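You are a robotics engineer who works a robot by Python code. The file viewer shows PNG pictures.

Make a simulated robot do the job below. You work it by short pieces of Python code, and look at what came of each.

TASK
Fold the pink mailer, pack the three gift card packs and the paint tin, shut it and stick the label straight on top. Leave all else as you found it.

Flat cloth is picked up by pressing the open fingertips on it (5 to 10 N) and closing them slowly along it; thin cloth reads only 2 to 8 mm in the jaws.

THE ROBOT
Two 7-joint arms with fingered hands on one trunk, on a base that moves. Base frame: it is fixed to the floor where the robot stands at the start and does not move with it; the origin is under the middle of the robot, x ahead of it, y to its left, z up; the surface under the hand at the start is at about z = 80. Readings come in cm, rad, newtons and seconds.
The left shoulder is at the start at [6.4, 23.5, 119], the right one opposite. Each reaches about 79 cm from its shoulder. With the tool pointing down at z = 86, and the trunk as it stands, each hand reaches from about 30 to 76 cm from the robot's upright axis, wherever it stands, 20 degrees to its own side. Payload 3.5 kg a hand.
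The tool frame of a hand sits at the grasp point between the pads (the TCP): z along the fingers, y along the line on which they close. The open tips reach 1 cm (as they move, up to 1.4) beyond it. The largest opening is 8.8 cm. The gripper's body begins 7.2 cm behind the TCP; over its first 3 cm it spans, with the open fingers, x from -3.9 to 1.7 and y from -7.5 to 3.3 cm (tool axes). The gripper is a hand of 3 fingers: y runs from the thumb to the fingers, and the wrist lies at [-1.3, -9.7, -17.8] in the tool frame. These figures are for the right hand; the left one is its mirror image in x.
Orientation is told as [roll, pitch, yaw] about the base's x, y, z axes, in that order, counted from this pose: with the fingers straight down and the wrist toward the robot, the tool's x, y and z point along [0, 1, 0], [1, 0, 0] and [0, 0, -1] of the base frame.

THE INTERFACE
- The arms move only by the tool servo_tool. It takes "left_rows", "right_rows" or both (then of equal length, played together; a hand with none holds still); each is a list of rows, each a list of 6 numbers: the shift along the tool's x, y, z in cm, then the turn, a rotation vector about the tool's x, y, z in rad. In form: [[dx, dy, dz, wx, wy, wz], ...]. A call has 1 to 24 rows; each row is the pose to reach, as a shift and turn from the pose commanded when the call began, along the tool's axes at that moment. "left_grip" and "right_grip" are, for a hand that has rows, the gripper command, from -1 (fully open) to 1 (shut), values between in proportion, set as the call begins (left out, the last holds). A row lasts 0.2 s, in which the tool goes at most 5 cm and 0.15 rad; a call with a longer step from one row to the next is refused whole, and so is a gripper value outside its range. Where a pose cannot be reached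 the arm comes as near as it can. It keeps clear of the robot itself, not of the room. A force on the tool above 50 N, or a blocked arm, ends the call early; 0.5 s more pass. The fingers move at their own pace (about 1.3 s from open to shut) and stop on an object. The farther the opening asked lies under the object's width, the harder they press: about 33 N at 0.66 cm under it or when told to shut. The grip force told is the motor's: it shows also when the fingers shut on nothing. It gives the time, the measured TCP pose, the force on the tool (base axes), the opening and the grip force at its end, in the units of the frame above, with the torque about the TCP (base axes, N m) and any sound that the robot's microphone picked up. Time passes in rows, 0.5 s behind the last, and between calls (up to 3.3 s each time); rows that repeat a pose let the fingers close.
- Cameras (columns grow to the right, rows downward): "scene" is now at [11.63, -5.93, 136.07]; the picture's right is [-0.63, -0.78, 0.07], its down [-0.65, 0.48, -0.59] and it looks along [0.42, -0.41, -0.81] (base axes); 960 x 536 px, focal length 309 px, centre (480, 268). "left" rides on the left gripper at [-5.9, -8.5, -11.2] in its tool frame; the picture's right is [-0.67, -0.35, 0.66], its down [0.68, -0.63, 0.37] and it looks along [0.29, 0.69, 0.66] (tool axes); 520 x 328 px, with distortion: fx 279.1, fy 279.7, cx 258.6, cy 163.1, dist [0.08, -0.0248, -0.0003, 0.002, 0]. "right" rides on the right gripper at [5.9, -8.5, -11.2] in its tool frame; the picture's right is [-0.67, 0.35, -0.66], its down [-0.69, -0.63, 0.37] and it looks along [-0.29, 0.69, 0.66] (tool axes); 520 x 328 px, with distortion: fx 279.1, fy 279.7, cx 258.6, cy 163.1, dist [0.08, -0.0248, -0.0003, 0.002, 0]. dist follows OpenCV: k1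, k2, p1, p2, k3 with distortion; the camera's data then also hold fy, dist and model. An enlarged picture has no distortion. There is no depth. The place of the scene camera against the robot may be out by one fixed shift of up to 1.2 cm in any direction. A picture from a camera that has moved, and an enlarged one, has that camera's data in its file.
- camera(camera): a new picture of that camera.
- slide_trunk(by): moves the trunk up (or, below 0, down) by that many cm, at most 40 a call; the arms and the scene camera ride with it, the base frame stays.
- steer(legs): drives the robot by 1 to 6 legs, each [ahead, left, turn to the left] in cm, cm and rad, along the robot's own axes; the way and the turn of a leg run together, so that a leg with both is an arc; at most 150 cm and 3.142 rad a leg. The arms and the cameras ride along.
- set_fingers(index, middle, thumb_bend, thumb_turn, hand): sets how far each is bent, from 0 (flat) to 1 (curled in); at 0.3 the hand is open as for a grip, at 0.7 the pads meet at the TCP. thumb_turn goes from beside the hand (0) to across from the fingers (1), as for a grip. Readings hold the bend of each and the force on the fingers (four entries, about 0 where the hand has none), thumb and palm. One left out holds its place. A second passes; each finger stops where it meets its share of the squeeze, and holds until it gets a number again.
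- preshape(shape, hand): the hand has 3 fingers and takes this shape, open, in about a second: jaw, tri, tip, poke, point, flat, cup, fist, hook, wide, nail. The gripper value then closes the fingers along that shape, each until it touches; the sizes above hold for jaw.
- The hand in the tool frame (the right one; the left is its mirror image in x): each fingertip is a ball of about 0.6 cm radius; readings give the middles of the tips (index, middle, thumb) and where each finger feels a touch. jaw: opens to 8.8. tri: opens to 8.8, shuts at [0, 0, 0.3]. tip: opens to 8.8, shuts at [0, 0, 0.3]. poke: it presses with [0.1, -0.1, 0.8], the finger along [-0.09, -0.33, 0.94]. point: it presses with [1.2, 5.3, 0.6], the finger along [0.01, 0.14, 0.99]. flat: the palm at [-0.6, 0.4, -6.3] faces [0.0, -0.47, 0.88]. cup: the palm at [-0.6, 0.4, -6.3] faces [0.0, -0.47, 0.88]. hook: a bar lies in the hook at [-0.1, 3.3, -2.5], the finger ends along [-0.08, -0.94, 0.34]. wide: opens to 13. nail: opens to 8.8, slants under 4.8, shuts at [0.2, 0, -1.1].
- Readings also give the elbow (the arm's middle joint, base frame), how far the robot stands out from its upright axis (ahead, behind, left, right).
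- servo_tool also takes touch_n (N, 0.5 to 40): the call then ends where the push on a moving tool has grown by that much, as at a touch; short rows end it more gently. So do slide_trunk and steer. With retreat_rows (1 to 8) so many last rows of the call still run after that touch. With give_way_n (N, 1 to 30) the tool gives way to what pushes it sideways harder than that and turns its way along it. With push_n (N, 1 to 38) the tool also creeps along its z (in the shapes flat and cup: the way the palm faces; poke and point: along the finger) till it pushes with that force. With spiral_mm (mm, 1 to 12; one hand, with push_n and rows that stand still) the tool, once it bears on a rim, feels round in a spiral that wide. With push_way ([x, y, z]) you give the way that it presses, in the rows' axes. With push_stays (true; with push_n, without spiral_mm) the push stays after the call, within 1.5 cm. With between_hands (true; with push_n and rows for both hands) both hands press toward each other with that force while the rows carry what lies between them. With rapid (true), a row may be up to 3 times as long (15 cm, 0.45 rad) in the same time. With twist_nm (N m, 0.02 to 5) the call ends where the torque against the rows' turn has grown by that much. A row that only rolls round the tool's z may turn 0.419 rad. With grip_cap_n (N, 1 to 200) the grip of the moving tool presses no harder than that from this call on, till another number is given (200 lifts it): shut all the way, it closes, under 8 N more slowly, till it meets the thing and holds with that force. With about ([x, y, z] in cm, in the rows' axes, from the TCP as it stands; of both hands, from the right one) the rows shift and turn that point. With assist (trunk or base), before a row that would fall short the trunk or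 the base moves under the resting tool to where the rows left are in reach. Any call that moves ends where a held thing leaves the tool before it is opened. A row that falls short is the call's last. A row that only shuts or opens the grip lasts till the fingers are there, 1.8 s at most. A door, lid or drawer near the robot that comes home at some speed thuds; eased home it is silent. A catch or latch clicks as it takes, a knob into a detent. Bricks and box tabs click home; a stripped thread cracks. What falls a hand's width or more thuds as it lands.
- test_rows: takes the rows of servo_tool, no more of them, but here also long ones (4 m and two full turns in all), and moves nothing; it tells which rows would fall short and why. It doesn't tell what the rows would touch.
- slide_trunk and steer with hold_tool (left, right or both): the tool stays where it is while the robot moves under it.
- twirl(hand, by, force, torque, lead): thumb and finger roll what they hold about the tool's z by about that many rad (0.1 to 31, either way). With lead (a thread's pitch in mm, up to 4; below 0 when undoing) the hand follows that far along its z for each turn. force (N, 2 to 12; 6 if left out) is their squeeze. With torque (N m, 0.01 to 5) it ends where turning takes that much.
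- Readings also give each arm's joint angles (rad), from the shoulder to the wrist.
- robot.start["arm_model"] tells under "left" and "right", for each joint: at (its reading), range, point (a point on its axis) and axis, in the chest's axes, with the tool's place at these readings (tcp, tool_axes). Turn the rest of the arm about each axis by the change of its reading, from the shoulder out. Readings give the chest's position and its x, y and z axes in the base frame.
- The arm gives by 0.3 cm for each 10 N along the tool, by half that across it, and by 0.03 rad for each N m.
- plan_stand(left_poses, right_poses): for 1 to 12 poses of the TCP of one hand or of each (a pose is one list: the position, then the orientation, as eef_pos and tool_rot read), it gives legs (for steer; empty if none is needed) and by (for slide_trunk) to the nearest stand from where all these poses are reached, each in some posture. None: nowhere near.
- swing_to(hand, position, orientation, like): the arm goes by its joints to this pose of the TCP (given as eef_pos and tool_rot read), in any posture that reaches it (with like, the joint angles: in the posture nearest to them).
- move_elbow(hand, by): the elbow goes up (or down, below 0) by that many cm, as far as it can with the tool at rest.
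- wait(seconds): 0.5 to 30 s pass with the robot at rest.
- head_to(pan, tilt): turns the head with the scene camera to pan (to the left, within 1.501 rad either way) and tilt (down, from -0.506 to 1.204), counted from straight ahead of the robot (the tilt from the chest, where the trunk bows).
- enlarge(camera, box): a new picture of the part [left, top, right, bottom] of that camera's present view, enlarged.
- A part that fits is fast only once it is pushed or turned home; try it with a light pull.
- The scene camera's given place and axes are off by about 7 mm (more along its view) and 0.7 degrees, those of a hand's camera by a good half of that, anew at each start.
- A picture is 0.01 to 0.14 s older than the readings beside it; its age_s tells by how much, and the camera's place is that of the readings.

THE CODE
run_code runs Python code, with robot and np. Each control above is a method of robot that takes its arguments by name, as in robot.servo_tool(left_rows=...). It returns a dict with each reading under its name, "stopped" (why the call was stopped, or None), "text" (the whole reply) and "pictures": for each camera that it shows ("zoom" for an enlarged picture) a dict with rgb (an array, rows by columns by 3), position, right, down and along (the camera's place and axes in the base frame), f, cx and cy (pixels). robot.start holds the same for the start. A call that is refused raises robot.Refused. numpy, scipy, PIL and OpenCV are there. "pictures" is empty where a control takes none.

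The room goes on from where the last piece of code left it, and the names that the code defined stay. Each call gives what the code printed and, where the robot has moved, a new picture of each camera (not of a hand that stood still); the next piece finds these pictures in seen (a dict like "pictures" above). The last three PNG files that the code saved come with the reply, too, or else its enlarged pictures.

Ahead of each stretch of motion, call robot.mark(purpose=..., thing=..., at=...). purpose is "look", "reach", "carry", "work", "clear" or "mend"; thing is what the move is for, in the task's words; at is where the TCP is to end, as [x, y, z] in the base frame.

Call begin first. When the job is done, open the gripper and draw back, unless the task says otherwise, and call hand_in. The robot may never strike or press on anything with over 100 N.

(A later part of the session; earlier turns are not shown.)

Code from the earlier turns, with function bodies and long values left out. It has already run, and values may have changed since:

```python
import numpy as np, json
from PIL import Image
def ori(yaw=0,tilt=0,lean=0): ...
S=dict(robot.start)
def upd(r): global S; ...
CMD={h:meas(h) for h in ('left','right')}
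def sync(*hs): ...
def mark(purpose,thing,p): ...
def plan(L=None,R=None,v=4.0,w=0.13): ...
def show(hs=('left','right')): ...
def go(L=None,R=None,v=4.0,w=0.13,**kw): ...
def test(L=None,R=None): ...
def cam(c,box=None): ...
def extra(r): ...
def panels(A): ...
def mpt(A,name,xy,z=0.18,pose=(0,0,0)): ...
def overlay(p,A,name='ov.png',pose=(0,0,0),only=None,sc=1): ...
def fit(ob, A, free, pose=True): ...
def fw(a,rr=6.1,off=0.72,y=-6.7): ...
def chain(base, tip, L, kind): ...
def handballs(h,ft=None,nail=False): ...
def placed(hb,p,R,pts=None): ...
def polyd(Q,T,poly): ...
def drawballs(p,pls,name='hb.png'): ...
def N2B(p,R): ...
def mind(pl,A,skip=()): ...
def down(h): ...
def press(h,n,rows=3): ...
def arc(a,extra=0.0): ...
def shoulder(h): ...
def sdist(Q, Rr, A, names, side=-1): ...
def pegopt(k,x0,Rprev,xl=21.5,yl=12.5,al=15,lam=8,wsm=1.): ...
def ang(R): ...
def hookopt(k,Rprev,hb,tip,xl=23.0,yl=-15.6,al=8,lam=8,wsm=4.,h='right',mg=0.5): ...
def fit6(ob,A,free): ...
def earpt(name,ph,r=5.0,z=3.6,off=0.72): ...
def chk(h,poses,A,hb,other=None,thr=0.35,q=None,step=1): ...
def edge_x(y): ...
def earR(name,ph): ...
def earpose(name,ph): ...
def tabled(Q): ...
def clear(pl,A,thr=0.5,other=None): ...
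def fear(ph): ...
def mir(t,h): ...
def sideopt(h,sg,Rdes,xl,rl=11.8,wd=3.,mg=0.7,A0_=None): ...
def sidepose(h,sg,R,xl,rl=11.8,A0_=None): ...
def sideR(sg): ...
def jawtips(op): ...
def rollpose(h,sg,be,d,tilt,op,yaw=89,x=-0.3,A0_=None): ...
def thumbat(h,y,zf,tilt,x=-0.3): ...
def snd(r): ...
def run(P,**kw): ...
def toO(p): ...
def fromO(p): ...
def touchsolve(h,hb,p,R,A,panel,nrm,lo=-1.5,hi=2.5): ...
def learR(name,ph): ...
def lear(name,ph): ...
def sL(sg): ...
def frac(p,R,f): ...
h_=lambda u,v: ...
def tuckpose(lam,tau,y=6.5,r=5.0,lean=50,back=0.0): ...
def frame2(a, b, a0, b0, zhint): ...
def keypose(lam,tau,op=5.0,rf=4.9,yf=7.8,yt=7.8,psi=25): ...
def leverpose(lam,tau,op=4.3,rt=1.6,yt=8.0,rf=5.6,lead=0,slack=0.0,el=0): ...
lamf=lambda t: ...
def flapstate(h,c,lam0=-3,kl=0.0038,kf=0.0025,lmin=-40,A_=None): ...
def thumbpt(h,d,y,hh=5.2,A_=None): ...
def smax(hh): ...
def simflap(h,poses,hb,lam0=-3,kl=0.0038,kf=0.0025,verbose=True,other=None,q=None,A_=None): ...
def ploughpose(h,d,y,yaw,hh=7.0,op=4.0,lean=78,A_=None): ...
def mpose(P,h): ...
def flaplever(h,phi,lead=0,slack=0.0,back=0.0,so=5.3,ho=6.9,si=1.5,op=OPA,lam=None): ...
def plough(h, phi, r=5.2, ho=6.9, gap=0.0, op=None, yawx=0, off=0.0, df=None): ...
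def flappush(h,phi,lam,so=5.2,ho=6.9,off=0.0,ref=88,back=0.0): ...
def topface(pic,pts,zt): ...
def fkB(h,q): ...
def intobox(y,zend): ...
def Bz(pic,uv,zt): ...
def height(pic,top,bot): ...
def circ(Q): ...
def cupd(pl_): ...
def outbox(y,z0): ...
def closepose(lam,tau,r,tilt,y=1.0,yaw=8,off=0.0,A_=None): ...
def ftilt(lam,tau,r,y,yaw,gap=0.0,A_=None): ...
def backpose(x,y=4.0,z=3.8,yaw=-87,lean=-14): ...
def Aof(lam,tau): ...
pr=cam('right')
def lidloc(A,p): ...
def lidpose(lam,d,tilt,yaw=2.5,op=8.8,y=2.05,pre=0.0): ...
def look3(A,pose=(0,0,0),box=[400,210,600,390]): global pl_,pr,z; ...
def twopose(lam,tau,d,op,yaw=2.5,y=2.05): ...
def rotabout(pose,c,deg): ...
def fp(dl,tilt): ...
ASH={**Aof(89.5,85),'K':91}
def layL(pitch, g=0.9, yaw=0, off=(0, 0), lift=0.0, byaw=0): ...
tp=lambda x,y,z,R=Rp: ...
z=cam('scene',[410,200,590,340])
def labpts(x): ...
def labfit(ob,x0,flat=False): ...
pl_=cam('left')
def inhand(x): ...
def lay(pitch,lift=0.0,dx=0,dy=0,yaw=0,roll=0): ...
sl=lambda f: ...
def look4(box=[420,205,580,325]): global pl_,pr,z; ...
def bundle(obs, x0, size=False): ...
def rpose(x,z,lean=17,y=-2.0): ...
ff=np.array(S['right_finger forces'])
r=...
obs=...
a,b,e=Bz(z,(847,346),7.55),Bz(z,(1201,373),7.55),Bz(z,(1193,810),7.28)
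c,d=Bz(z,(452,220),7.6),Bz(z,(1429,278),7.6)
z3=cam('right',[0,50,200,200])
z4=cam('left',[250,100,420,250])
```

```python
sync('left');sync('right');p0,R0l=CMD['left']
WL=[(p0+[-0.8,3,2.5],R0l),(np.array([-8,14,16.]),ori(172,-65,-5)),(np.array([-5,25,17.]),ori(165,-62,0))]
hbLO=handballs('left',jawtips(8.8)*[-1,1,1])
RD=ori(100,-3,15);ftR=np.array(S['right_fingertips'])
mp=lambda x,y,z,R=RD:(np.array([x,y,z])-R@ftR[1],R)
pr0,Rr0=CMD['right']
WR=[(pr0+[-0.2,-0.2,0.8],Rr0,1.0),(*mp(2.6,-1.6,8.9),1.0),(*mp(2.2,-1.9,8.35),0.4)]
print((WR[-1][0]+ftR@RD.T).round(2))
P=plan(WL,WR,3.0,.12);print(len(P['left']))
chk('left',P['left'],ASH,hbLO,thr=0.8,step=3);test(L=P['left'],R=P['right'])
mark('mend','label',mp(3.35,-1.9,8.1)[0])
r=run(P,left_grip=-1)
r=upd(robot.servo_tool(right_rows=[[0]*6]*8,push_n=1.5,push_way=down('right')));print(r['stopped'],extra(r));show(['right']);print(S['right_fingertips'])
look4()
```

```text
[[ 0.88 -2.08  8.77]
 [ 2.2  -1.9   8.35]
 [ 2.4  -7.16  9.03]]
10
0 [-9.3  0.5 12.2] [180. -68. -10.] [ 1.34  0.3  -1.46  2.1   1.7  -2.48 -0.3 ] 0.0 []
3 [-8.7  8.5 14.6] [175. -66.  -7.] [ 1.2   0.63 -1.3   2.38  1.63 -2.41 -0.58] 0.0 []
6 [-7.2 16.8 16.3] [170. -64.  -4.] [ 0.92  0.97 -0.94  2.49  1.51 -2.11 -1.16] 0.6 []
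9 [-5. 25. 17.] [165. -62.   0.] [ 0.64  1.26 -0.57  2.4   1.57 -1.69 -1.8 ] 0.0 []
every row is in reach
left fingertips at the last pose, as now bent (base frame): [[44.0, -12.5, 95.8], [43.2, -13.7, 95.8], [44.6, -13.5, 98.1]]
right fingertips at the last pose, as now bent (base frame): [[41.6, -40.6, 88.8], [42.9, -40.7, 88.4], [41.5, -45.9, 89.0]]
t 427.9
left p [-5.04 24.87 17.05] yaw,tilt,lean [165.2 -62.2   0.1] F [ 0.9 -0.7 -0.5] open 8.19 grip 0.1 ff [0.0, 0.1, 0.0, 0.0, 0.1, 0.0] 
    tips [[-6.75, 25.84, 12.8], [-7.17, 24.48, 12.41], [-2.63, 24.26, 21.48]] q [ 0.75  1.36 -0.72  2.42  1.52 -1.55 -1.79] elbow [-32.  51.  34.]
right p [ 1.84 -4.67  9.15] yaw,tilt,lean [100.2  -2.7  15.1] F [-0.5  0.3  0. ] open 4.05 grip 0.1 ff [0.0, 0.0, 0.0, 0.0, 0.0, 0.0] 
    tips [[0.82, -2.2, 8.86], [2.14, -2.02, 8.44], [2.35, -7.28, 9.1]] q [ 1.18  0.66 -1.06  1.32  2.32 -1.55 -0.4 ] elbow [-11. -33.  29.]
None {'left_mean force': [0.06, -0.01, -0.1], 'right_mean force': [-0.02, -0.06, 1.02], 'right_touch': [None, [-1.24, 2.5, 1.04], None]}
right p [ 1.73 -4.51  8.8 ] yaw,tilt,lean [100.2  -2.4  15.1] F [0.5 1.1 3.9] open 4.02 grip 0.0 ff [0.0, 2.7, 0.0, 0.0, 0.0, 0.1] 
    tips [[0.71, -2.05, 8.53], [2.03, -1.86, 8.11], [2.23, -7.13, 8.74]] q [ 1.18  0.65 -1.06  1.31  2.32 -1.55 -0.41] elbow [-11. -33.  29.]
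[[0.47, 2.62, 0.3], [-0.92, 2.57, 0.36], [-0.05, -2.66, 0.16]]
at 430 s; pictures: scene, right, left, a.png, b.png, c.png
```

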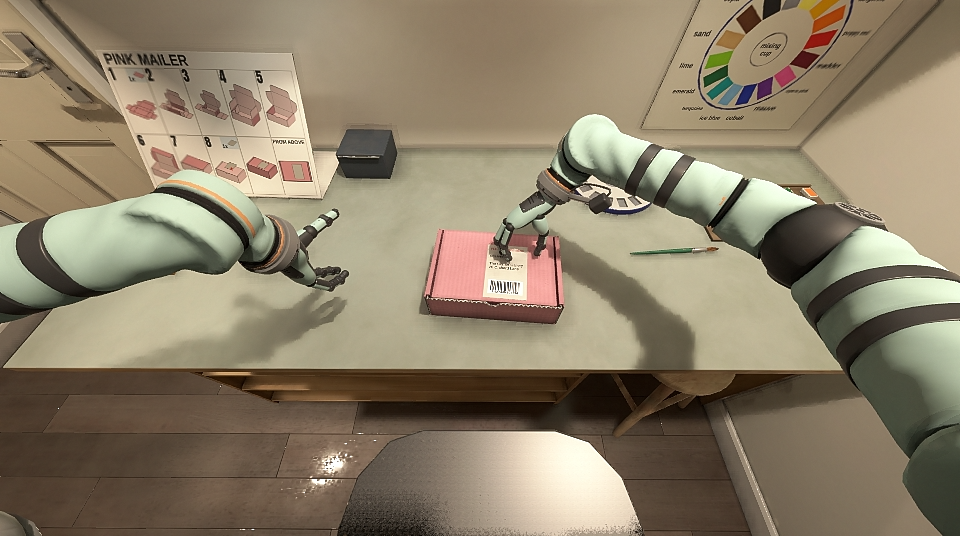

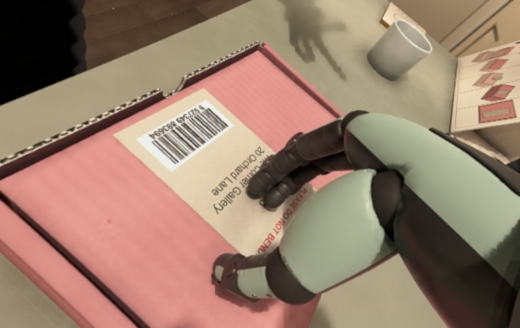

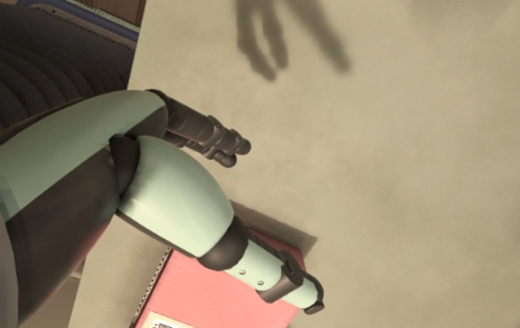

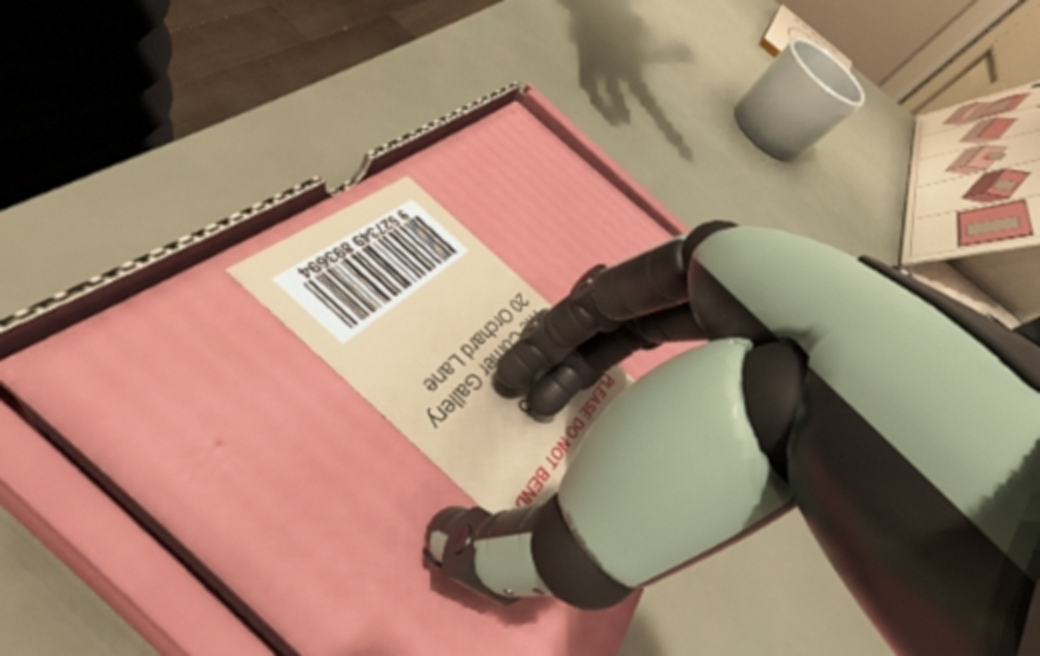

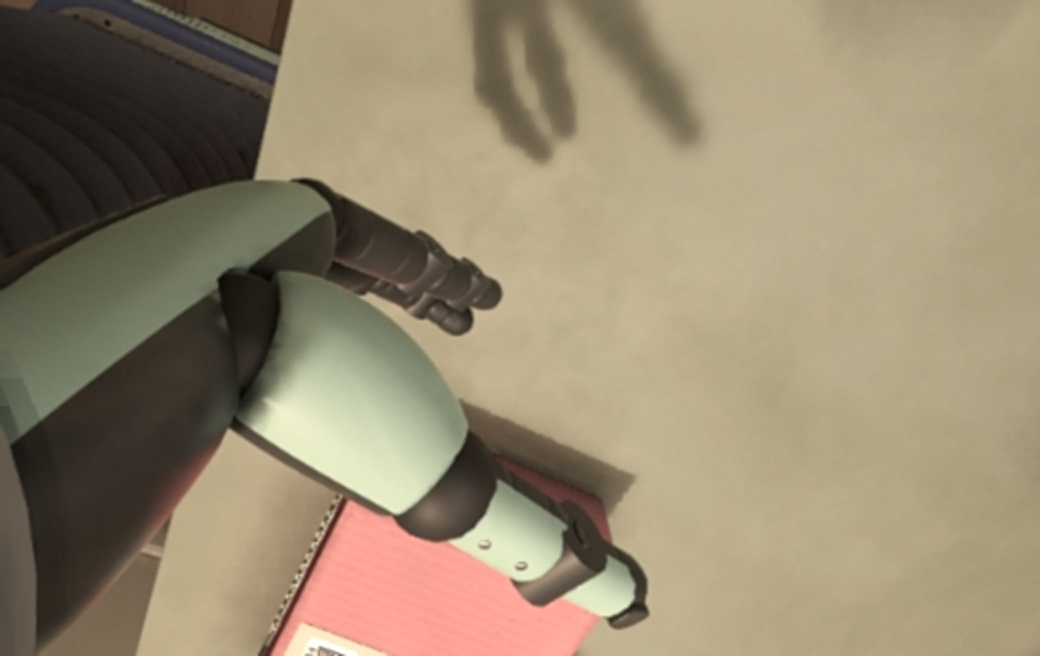

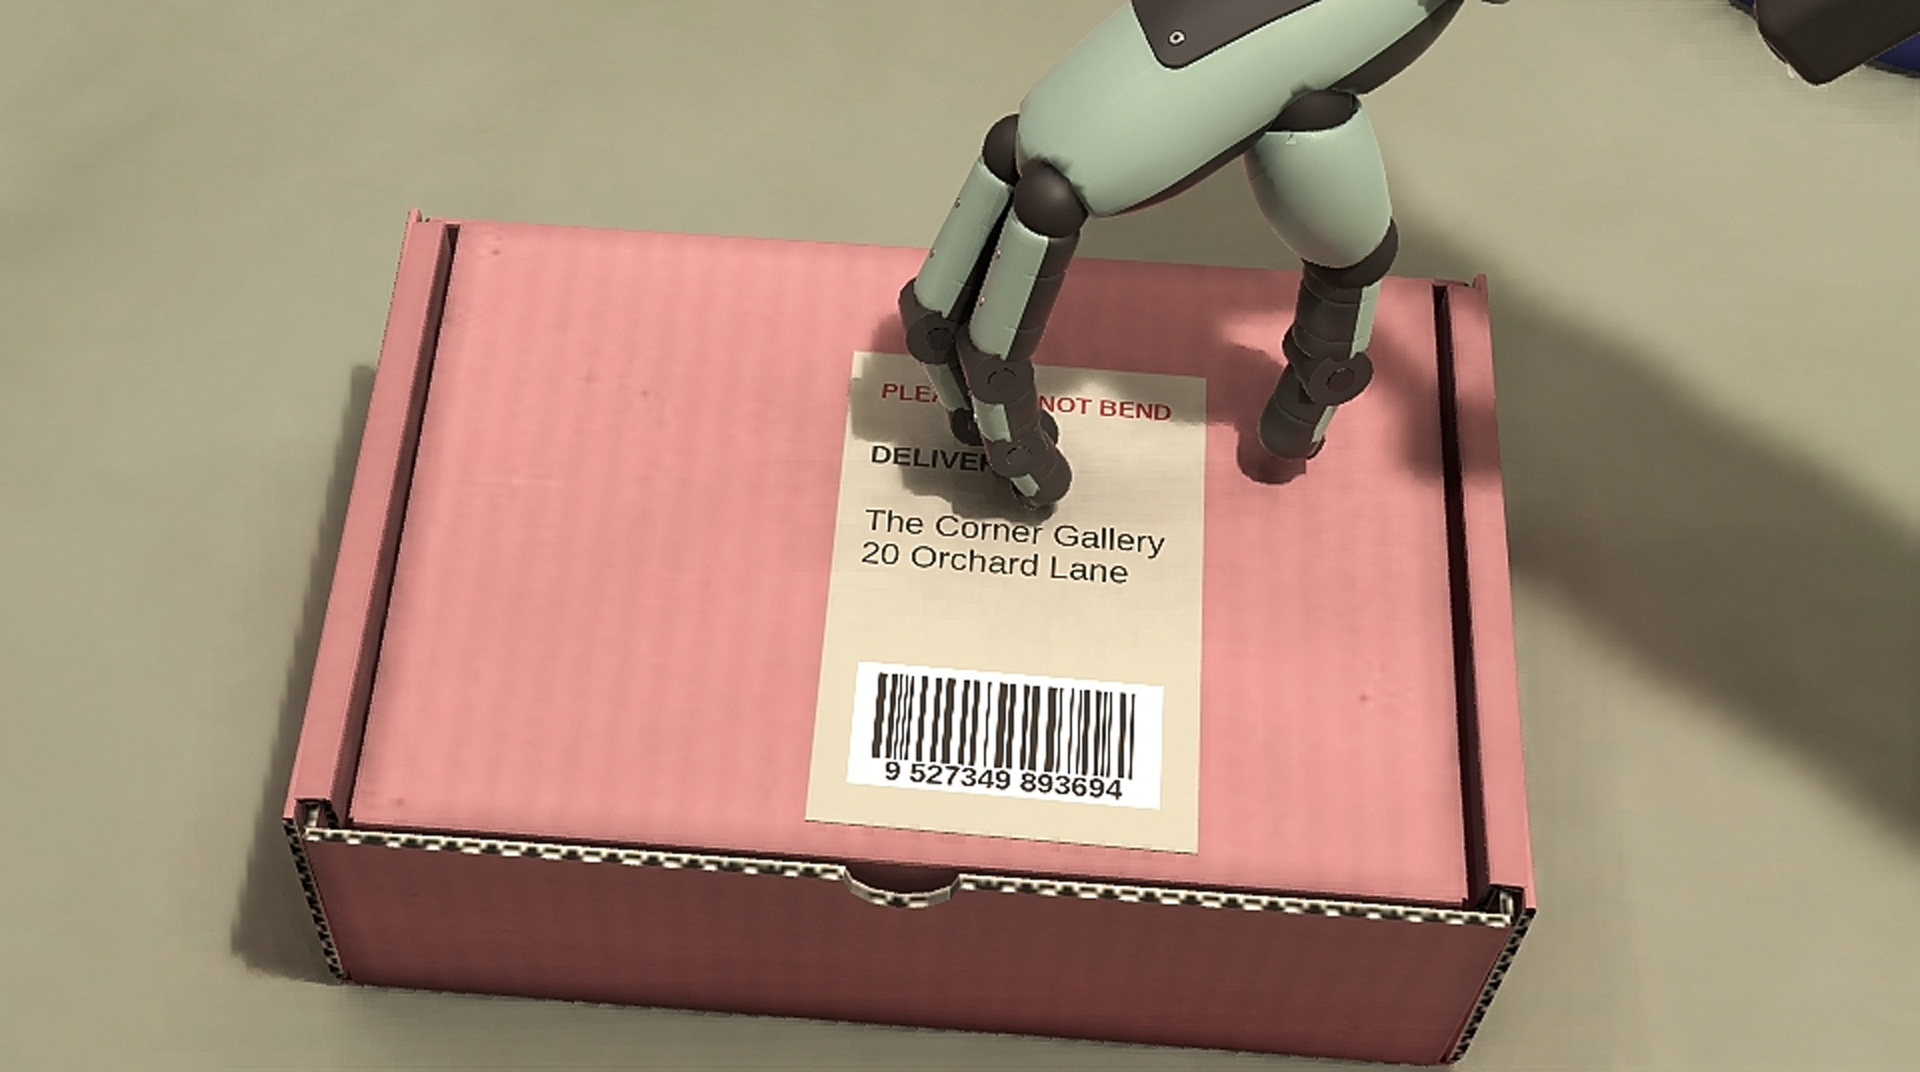

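```python
sync('right');pr0,Rr0=CMD['right']
r=go(R=[(pr0+[1.25,0,0.03],Rr0,0.25)],push_n=1.5,push_way=down('right'))
def labnow(c):
    A=ASH
    P={k:Bz(z,v,{'B':7.53,'F':7.22}[k[0]]) for k,v in c.items()};print({k:v.round(2).tolist() for k,v in P.items()})
look4()
```

```text
stopped: None {'right_touch': [None, [-1.35, 2.51, 1.0], None]}
t 433.5
right p [ 2.96 -4.51  8.92] yaw,tilt,lean [100.1  -2.7  15.2] F [-0.7 -0.6  2. ] open 4.02 grip 0.1 ff [0.0, 1.5, 0.1, 0.1, 0.1, 0.0] 
    tips [[1.95, -2.05, 8.64], [3.38, -1.77, 8.22], [3.47, -7.13, 8.87]] q [ 1.2   0.62 -1.06  1.24  2.34 -1.58 -0.43] elbow [-10. -32.  29.]
at 434 s; pictures: scene, right, a.png, b.png, c.png
```

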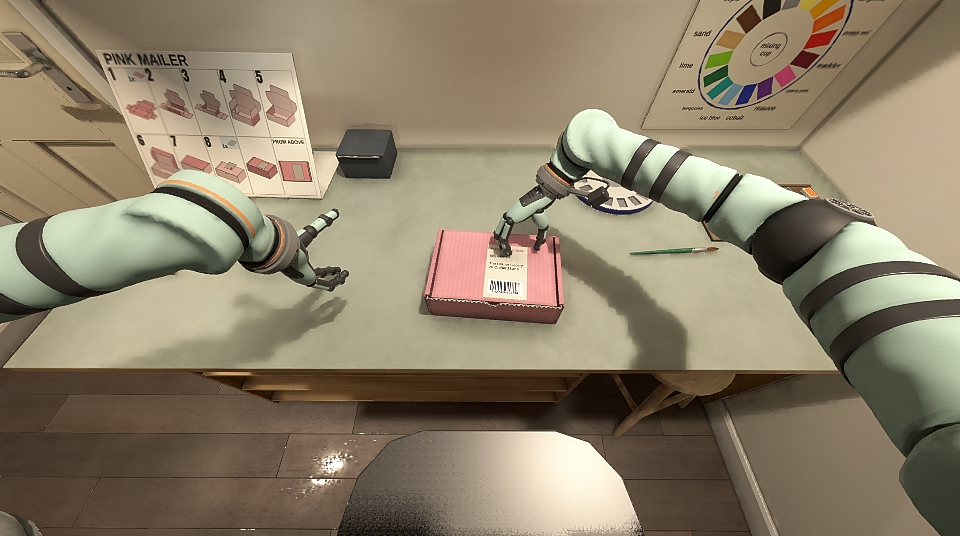

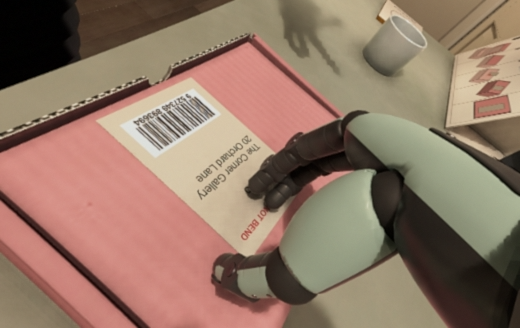

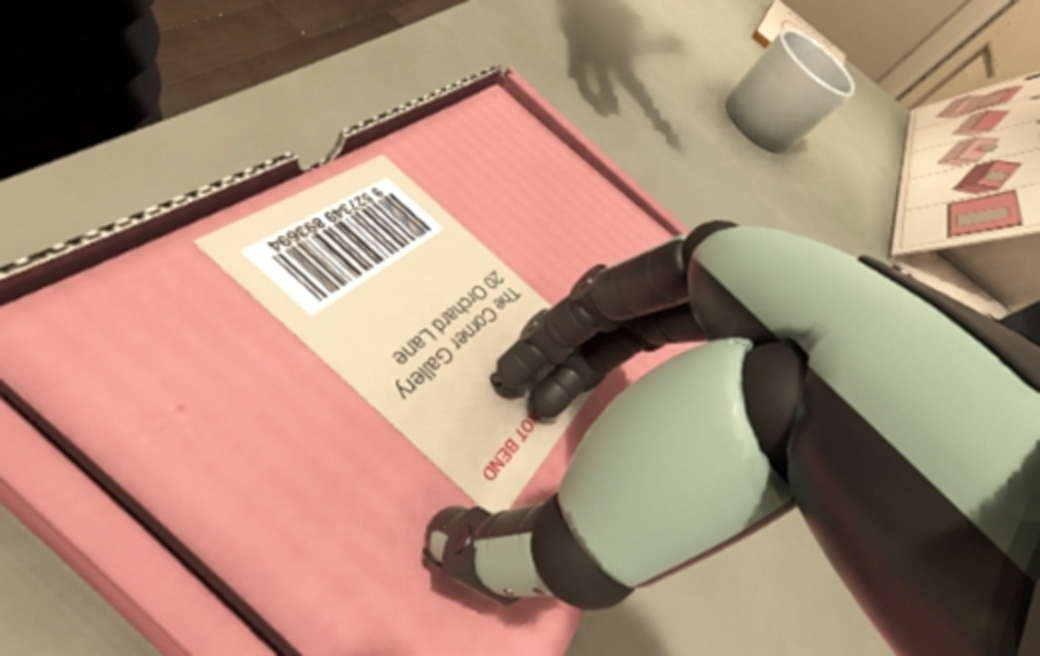

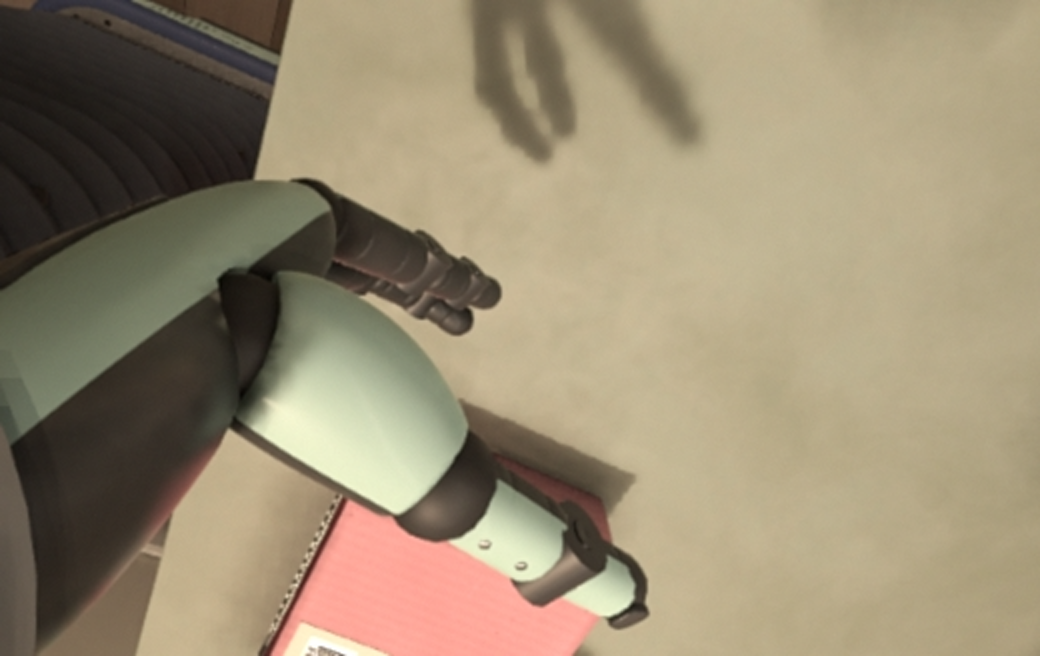

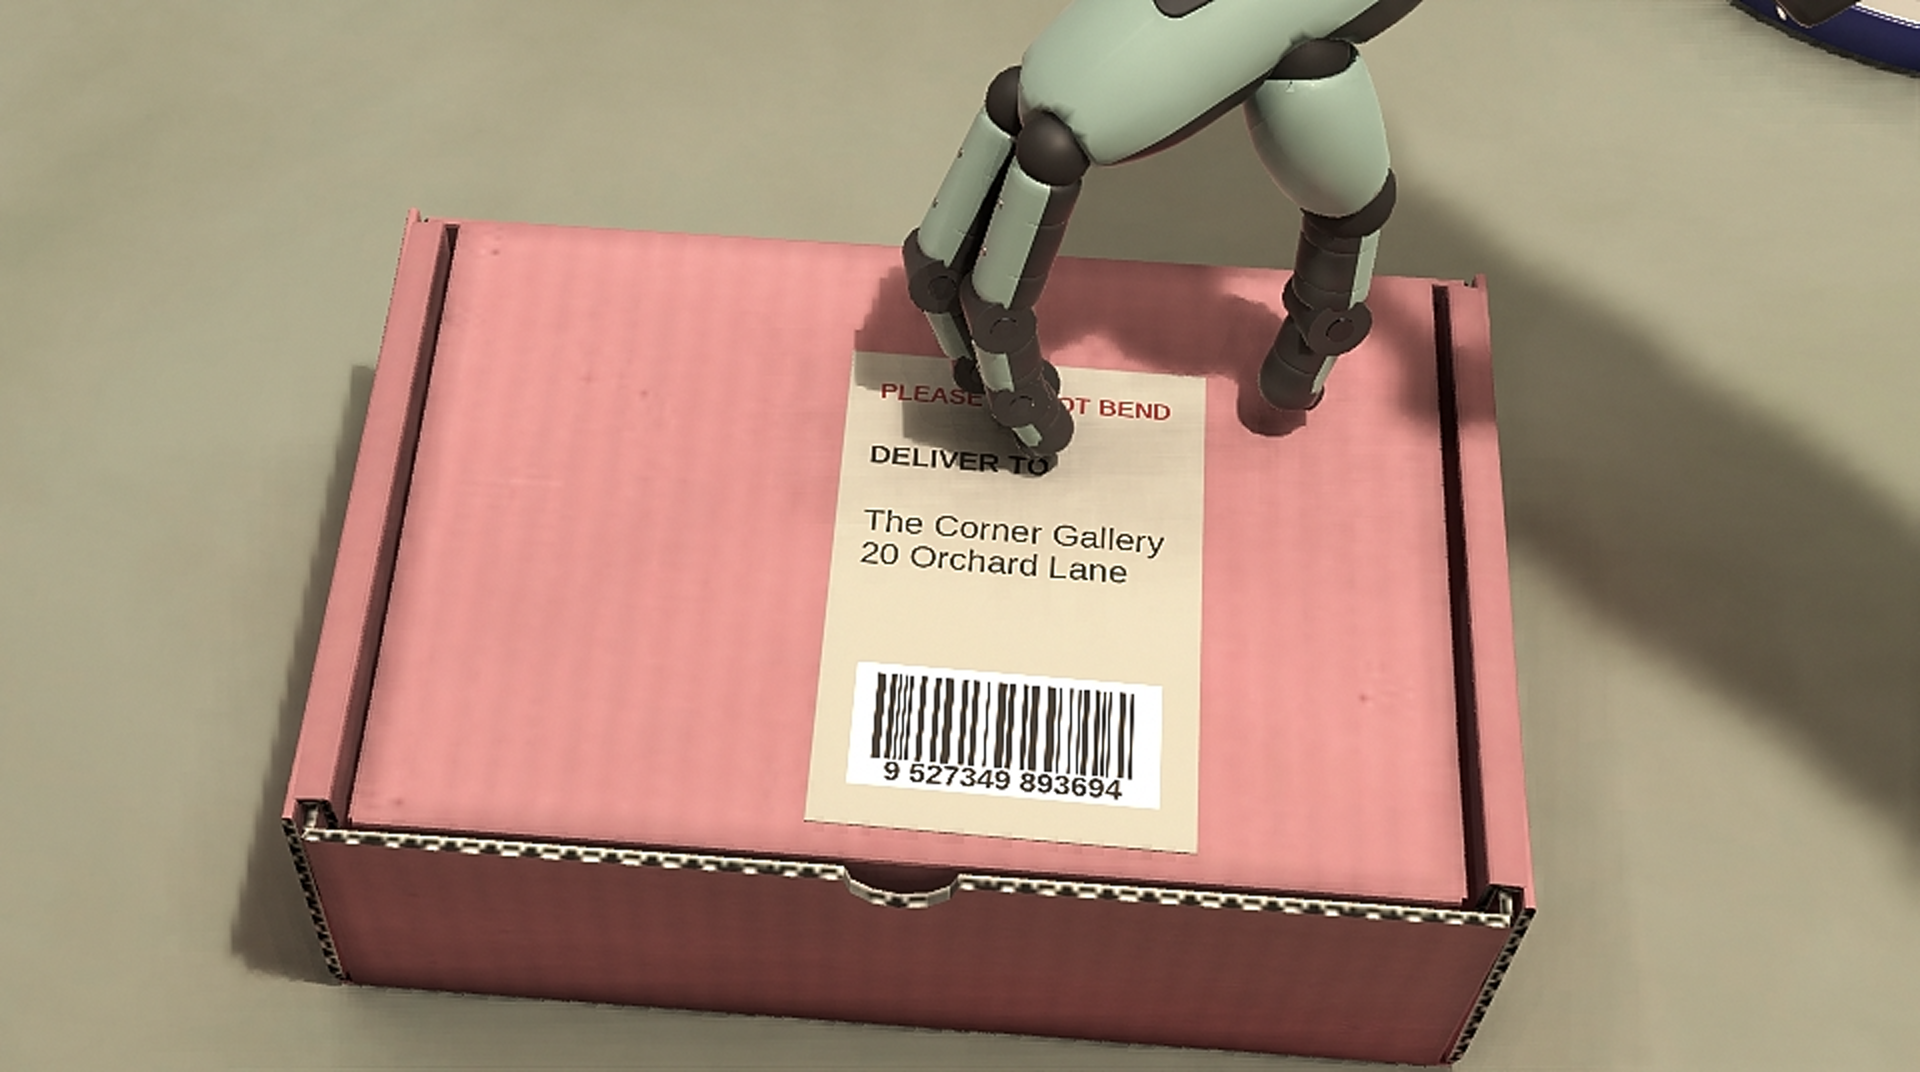

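```python
sync('right');pr0,Rr0=CMD['right']
tO=np.array([[0.51,4.89,0.27],[-0.93,5.1,0.32],[-0.03,-5.02,0.08]]);RD=ori(97,-4,6)
mpO=lambda x,y,z,R=RD:(np.array([x,y,z])-R@tO[1],R)
WR=[(pr0+[-0.2,-0.6,0.9],Rr0,1.0),(*mpO(1.9,-1.8,8.9),1.0),(*mpO(1.6,-1.9,8.25),0.4)]
print((WR[-1][0]+tO@RD.T).round(2))
r=go(R=WR[:1],quiet=True)
r=go(R=WR[1:],w=0.05,right_grip=-1,quiet=True)
r=upd(robot.servo_tool(right_rows=[[0]*6]*7,push_n=1.5,push_way=down('right')));print(r['stopped'],extra(r));show(['right']);print(S['right_fingertips'])
if sum(S['right_finger forces'][:2])>0.8:
    sync('right');pr0,Rr0=CMD['right']
    r=go(R=[(pr0+[1.25,0,0.03],Rr0,0.25)],push_n=1.5,push_way=down('right'))
look4()
```

```text
[[  0.21  -2.28   8.46]
 [  1.6   -1.9    8.25]
 [  2.04 -12.     9.28]]
None {'left_mean force': [-0.2, 0.1, -0.04], 'right_mean force': [0.17, -0.24, 0.57], 'right_touch': [None, [-1.3, 5.21, 0.85], None]}
right p [ 1.43 -7.1   8.79] yaw,tilt,lean [97.  -4.   6.1] F [-1.3 -1.6  0.9] open 8.76 grip 0.1 ff [0.1, 1.2, 0.1, 0.0, 0.0, 0.1] 
    tips [[0.32, -2.32, 8.34], [1.64, -2.02, 8.05], [2.08, -12.01, 9.12]] q [ 1.1   0.79 -1.03  1.56  2.11 -1.4  -0.37] elbow [-13. -38.  29.]
[[0.46, 4.9, 0.16], [-0.91, 5.05, 0.29], [-0.01, -4.96, 0.02]]
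stopped: None {'right_touch': [None, [-1.21, 5.3, 1.01], None]}
t 441.3
right p [ 2.47 -7.19  8.91] yaw,tilt,lean [97.2 -3.9  6.2] F [-0.5  1.2  2.2] open 8.78 grip 0.1 ff [0.0, 1.5, 0.0, 0.0, 0.0, 0.0] 
    tips [[1.35, -2.42, 8.47], [2.67, -2.11, 8.18], [3.14, -12.1, 9.23]] q [ 1.12  0.77 -1.02  1.5   2.13 -1.42 -0.4 ] elbow [-12. -37.  29.]
at 441 s; pictures: scene, right, a.png, b.png, c.png
```

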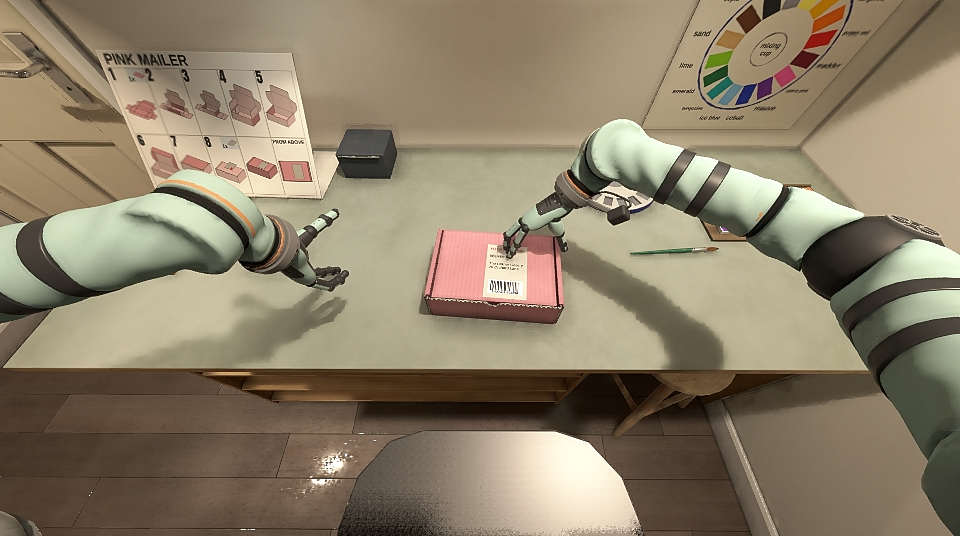

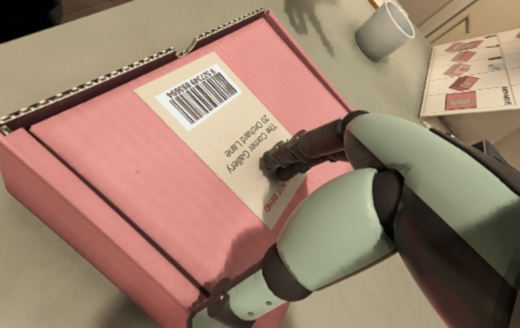

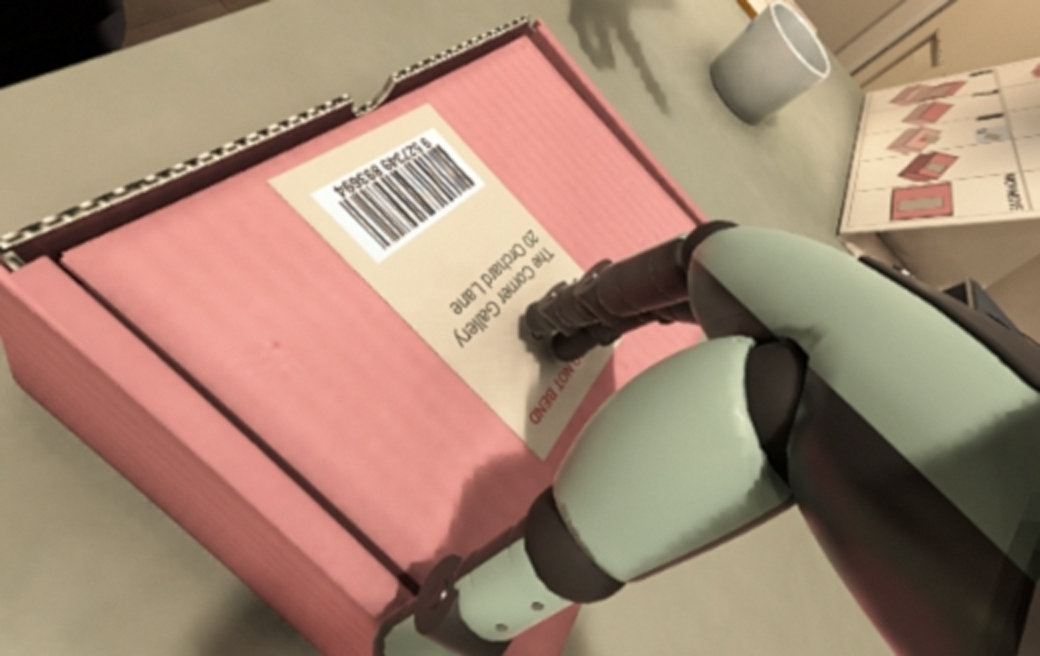

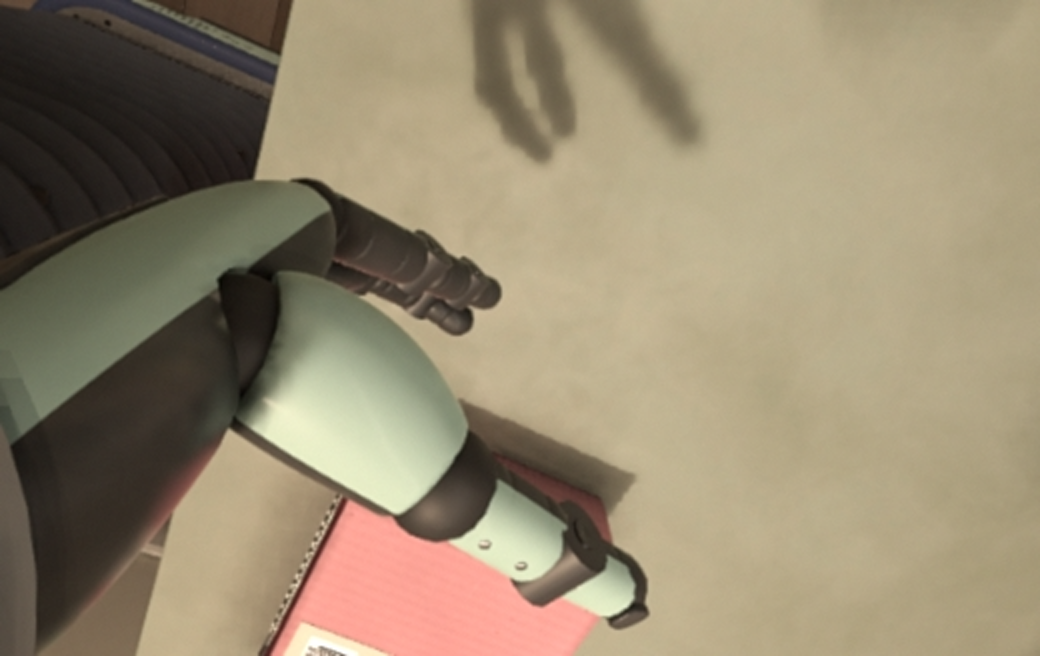

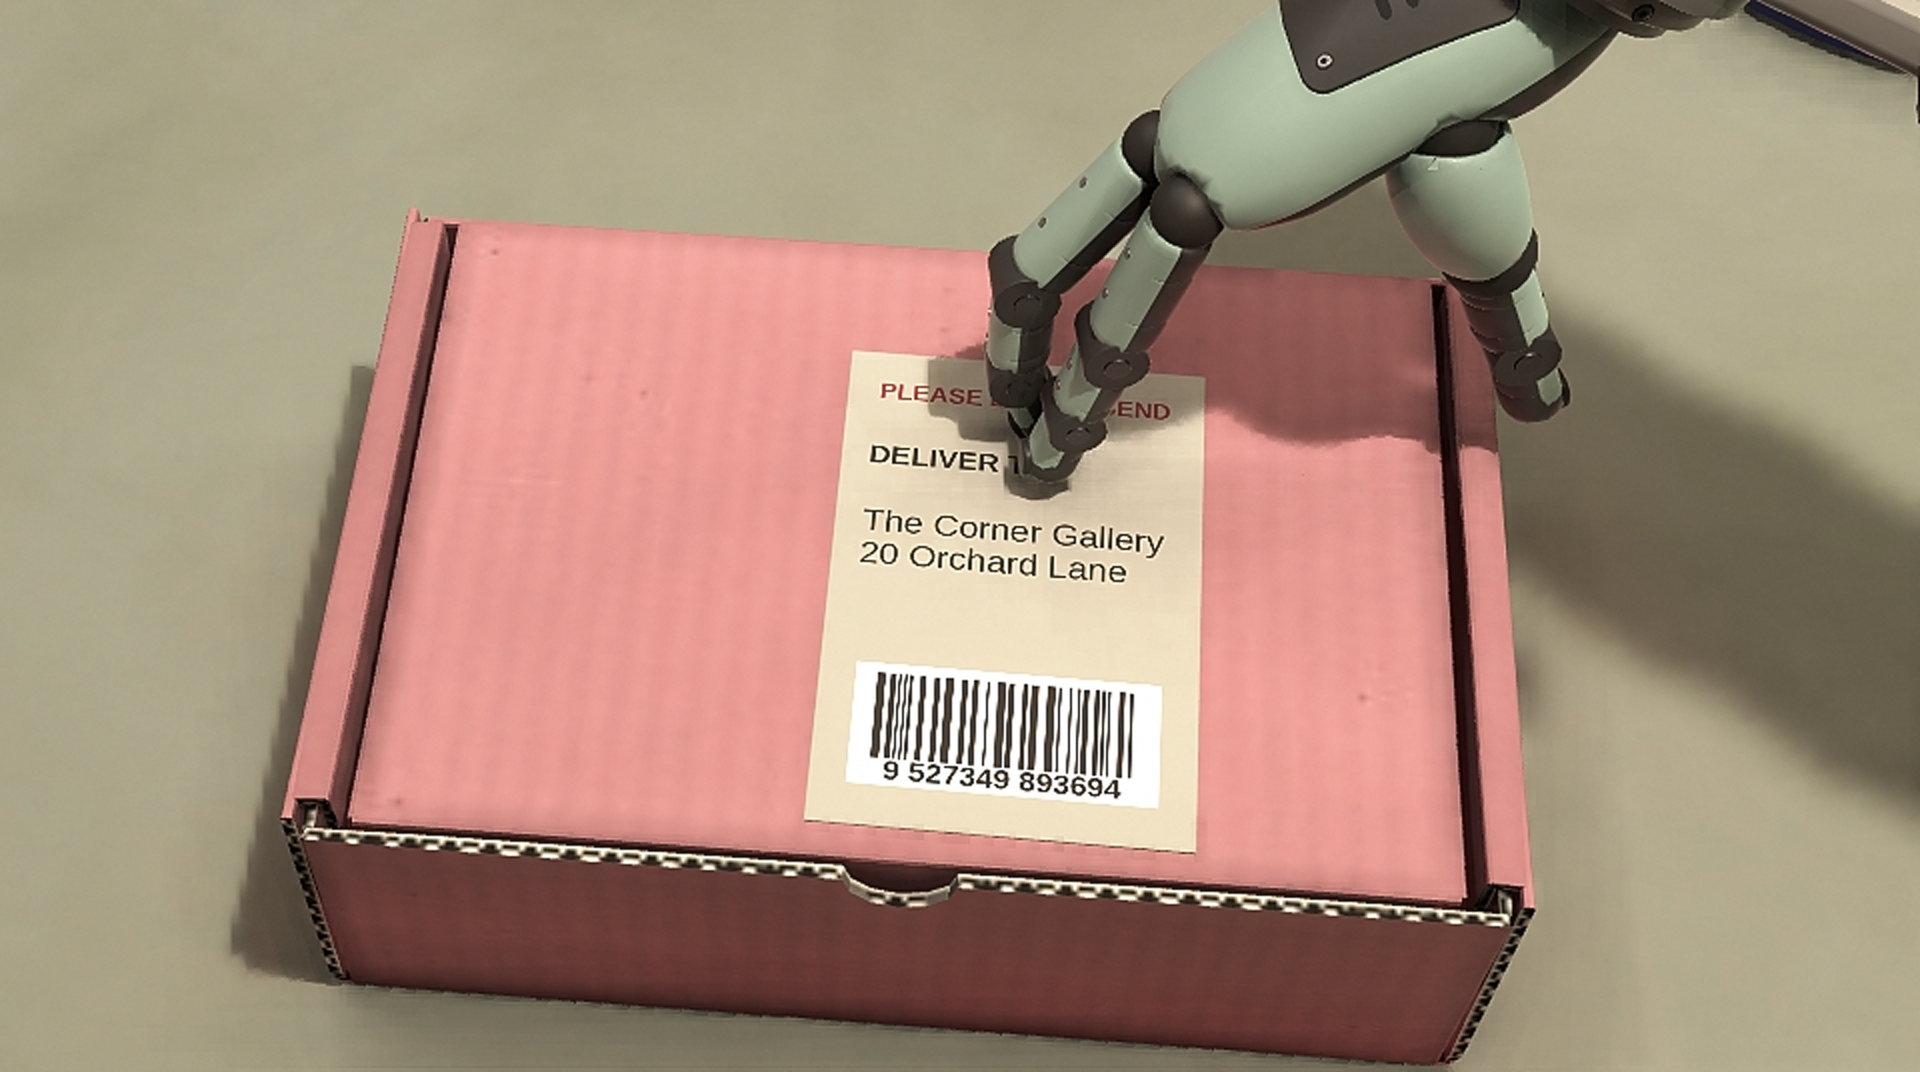

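```python
RD=ori(95,-7,9);ftR=np.array(S['right_fingertips'])
zt=lambda x:8.15+0.028*(x-2.7)
sp=lambda x,y,R=RD:(np.array([x,y,zt(x)])-R@ftR[1],R)
sync('right')
mark('work','label',sp(-5.6,-1.9)[0])
pr0,Rr0=CMD['right']
r=go(R=[(pr0+[0,0,-0.02],Rr0,0.007),(*sp(0,-1.9),0.6),(*sp(-5.6,-1.9),0.8)],push_n=8,push_way=down('right'))
look4()
```

```text
stopped: None {'right_touch': [None, [-1.28, 5.18, 0.94], None]}
t 444.8
right p [-5.61 -6.86  8.87] yaw,tilt,lean [94.7 -6.4  8.3] F [ 2.  -0.   6.5] open 8.72 grip 0.1 ff [0.0, 6.7, 0.0, 0.0, 0.0, 0.0] 
    tips [[-6.56, -2.07, 8.24], [-5.14, -1.85, 7.91], [-5.12, -11.77, 9.39]] q [ 1.07  0.88 -1.09  1.86  1.98 -1.32 -0.11] elbow [-13. -40.  29.]
at 445 s; pictures: scene, right, a.png, b.png, c.png
```

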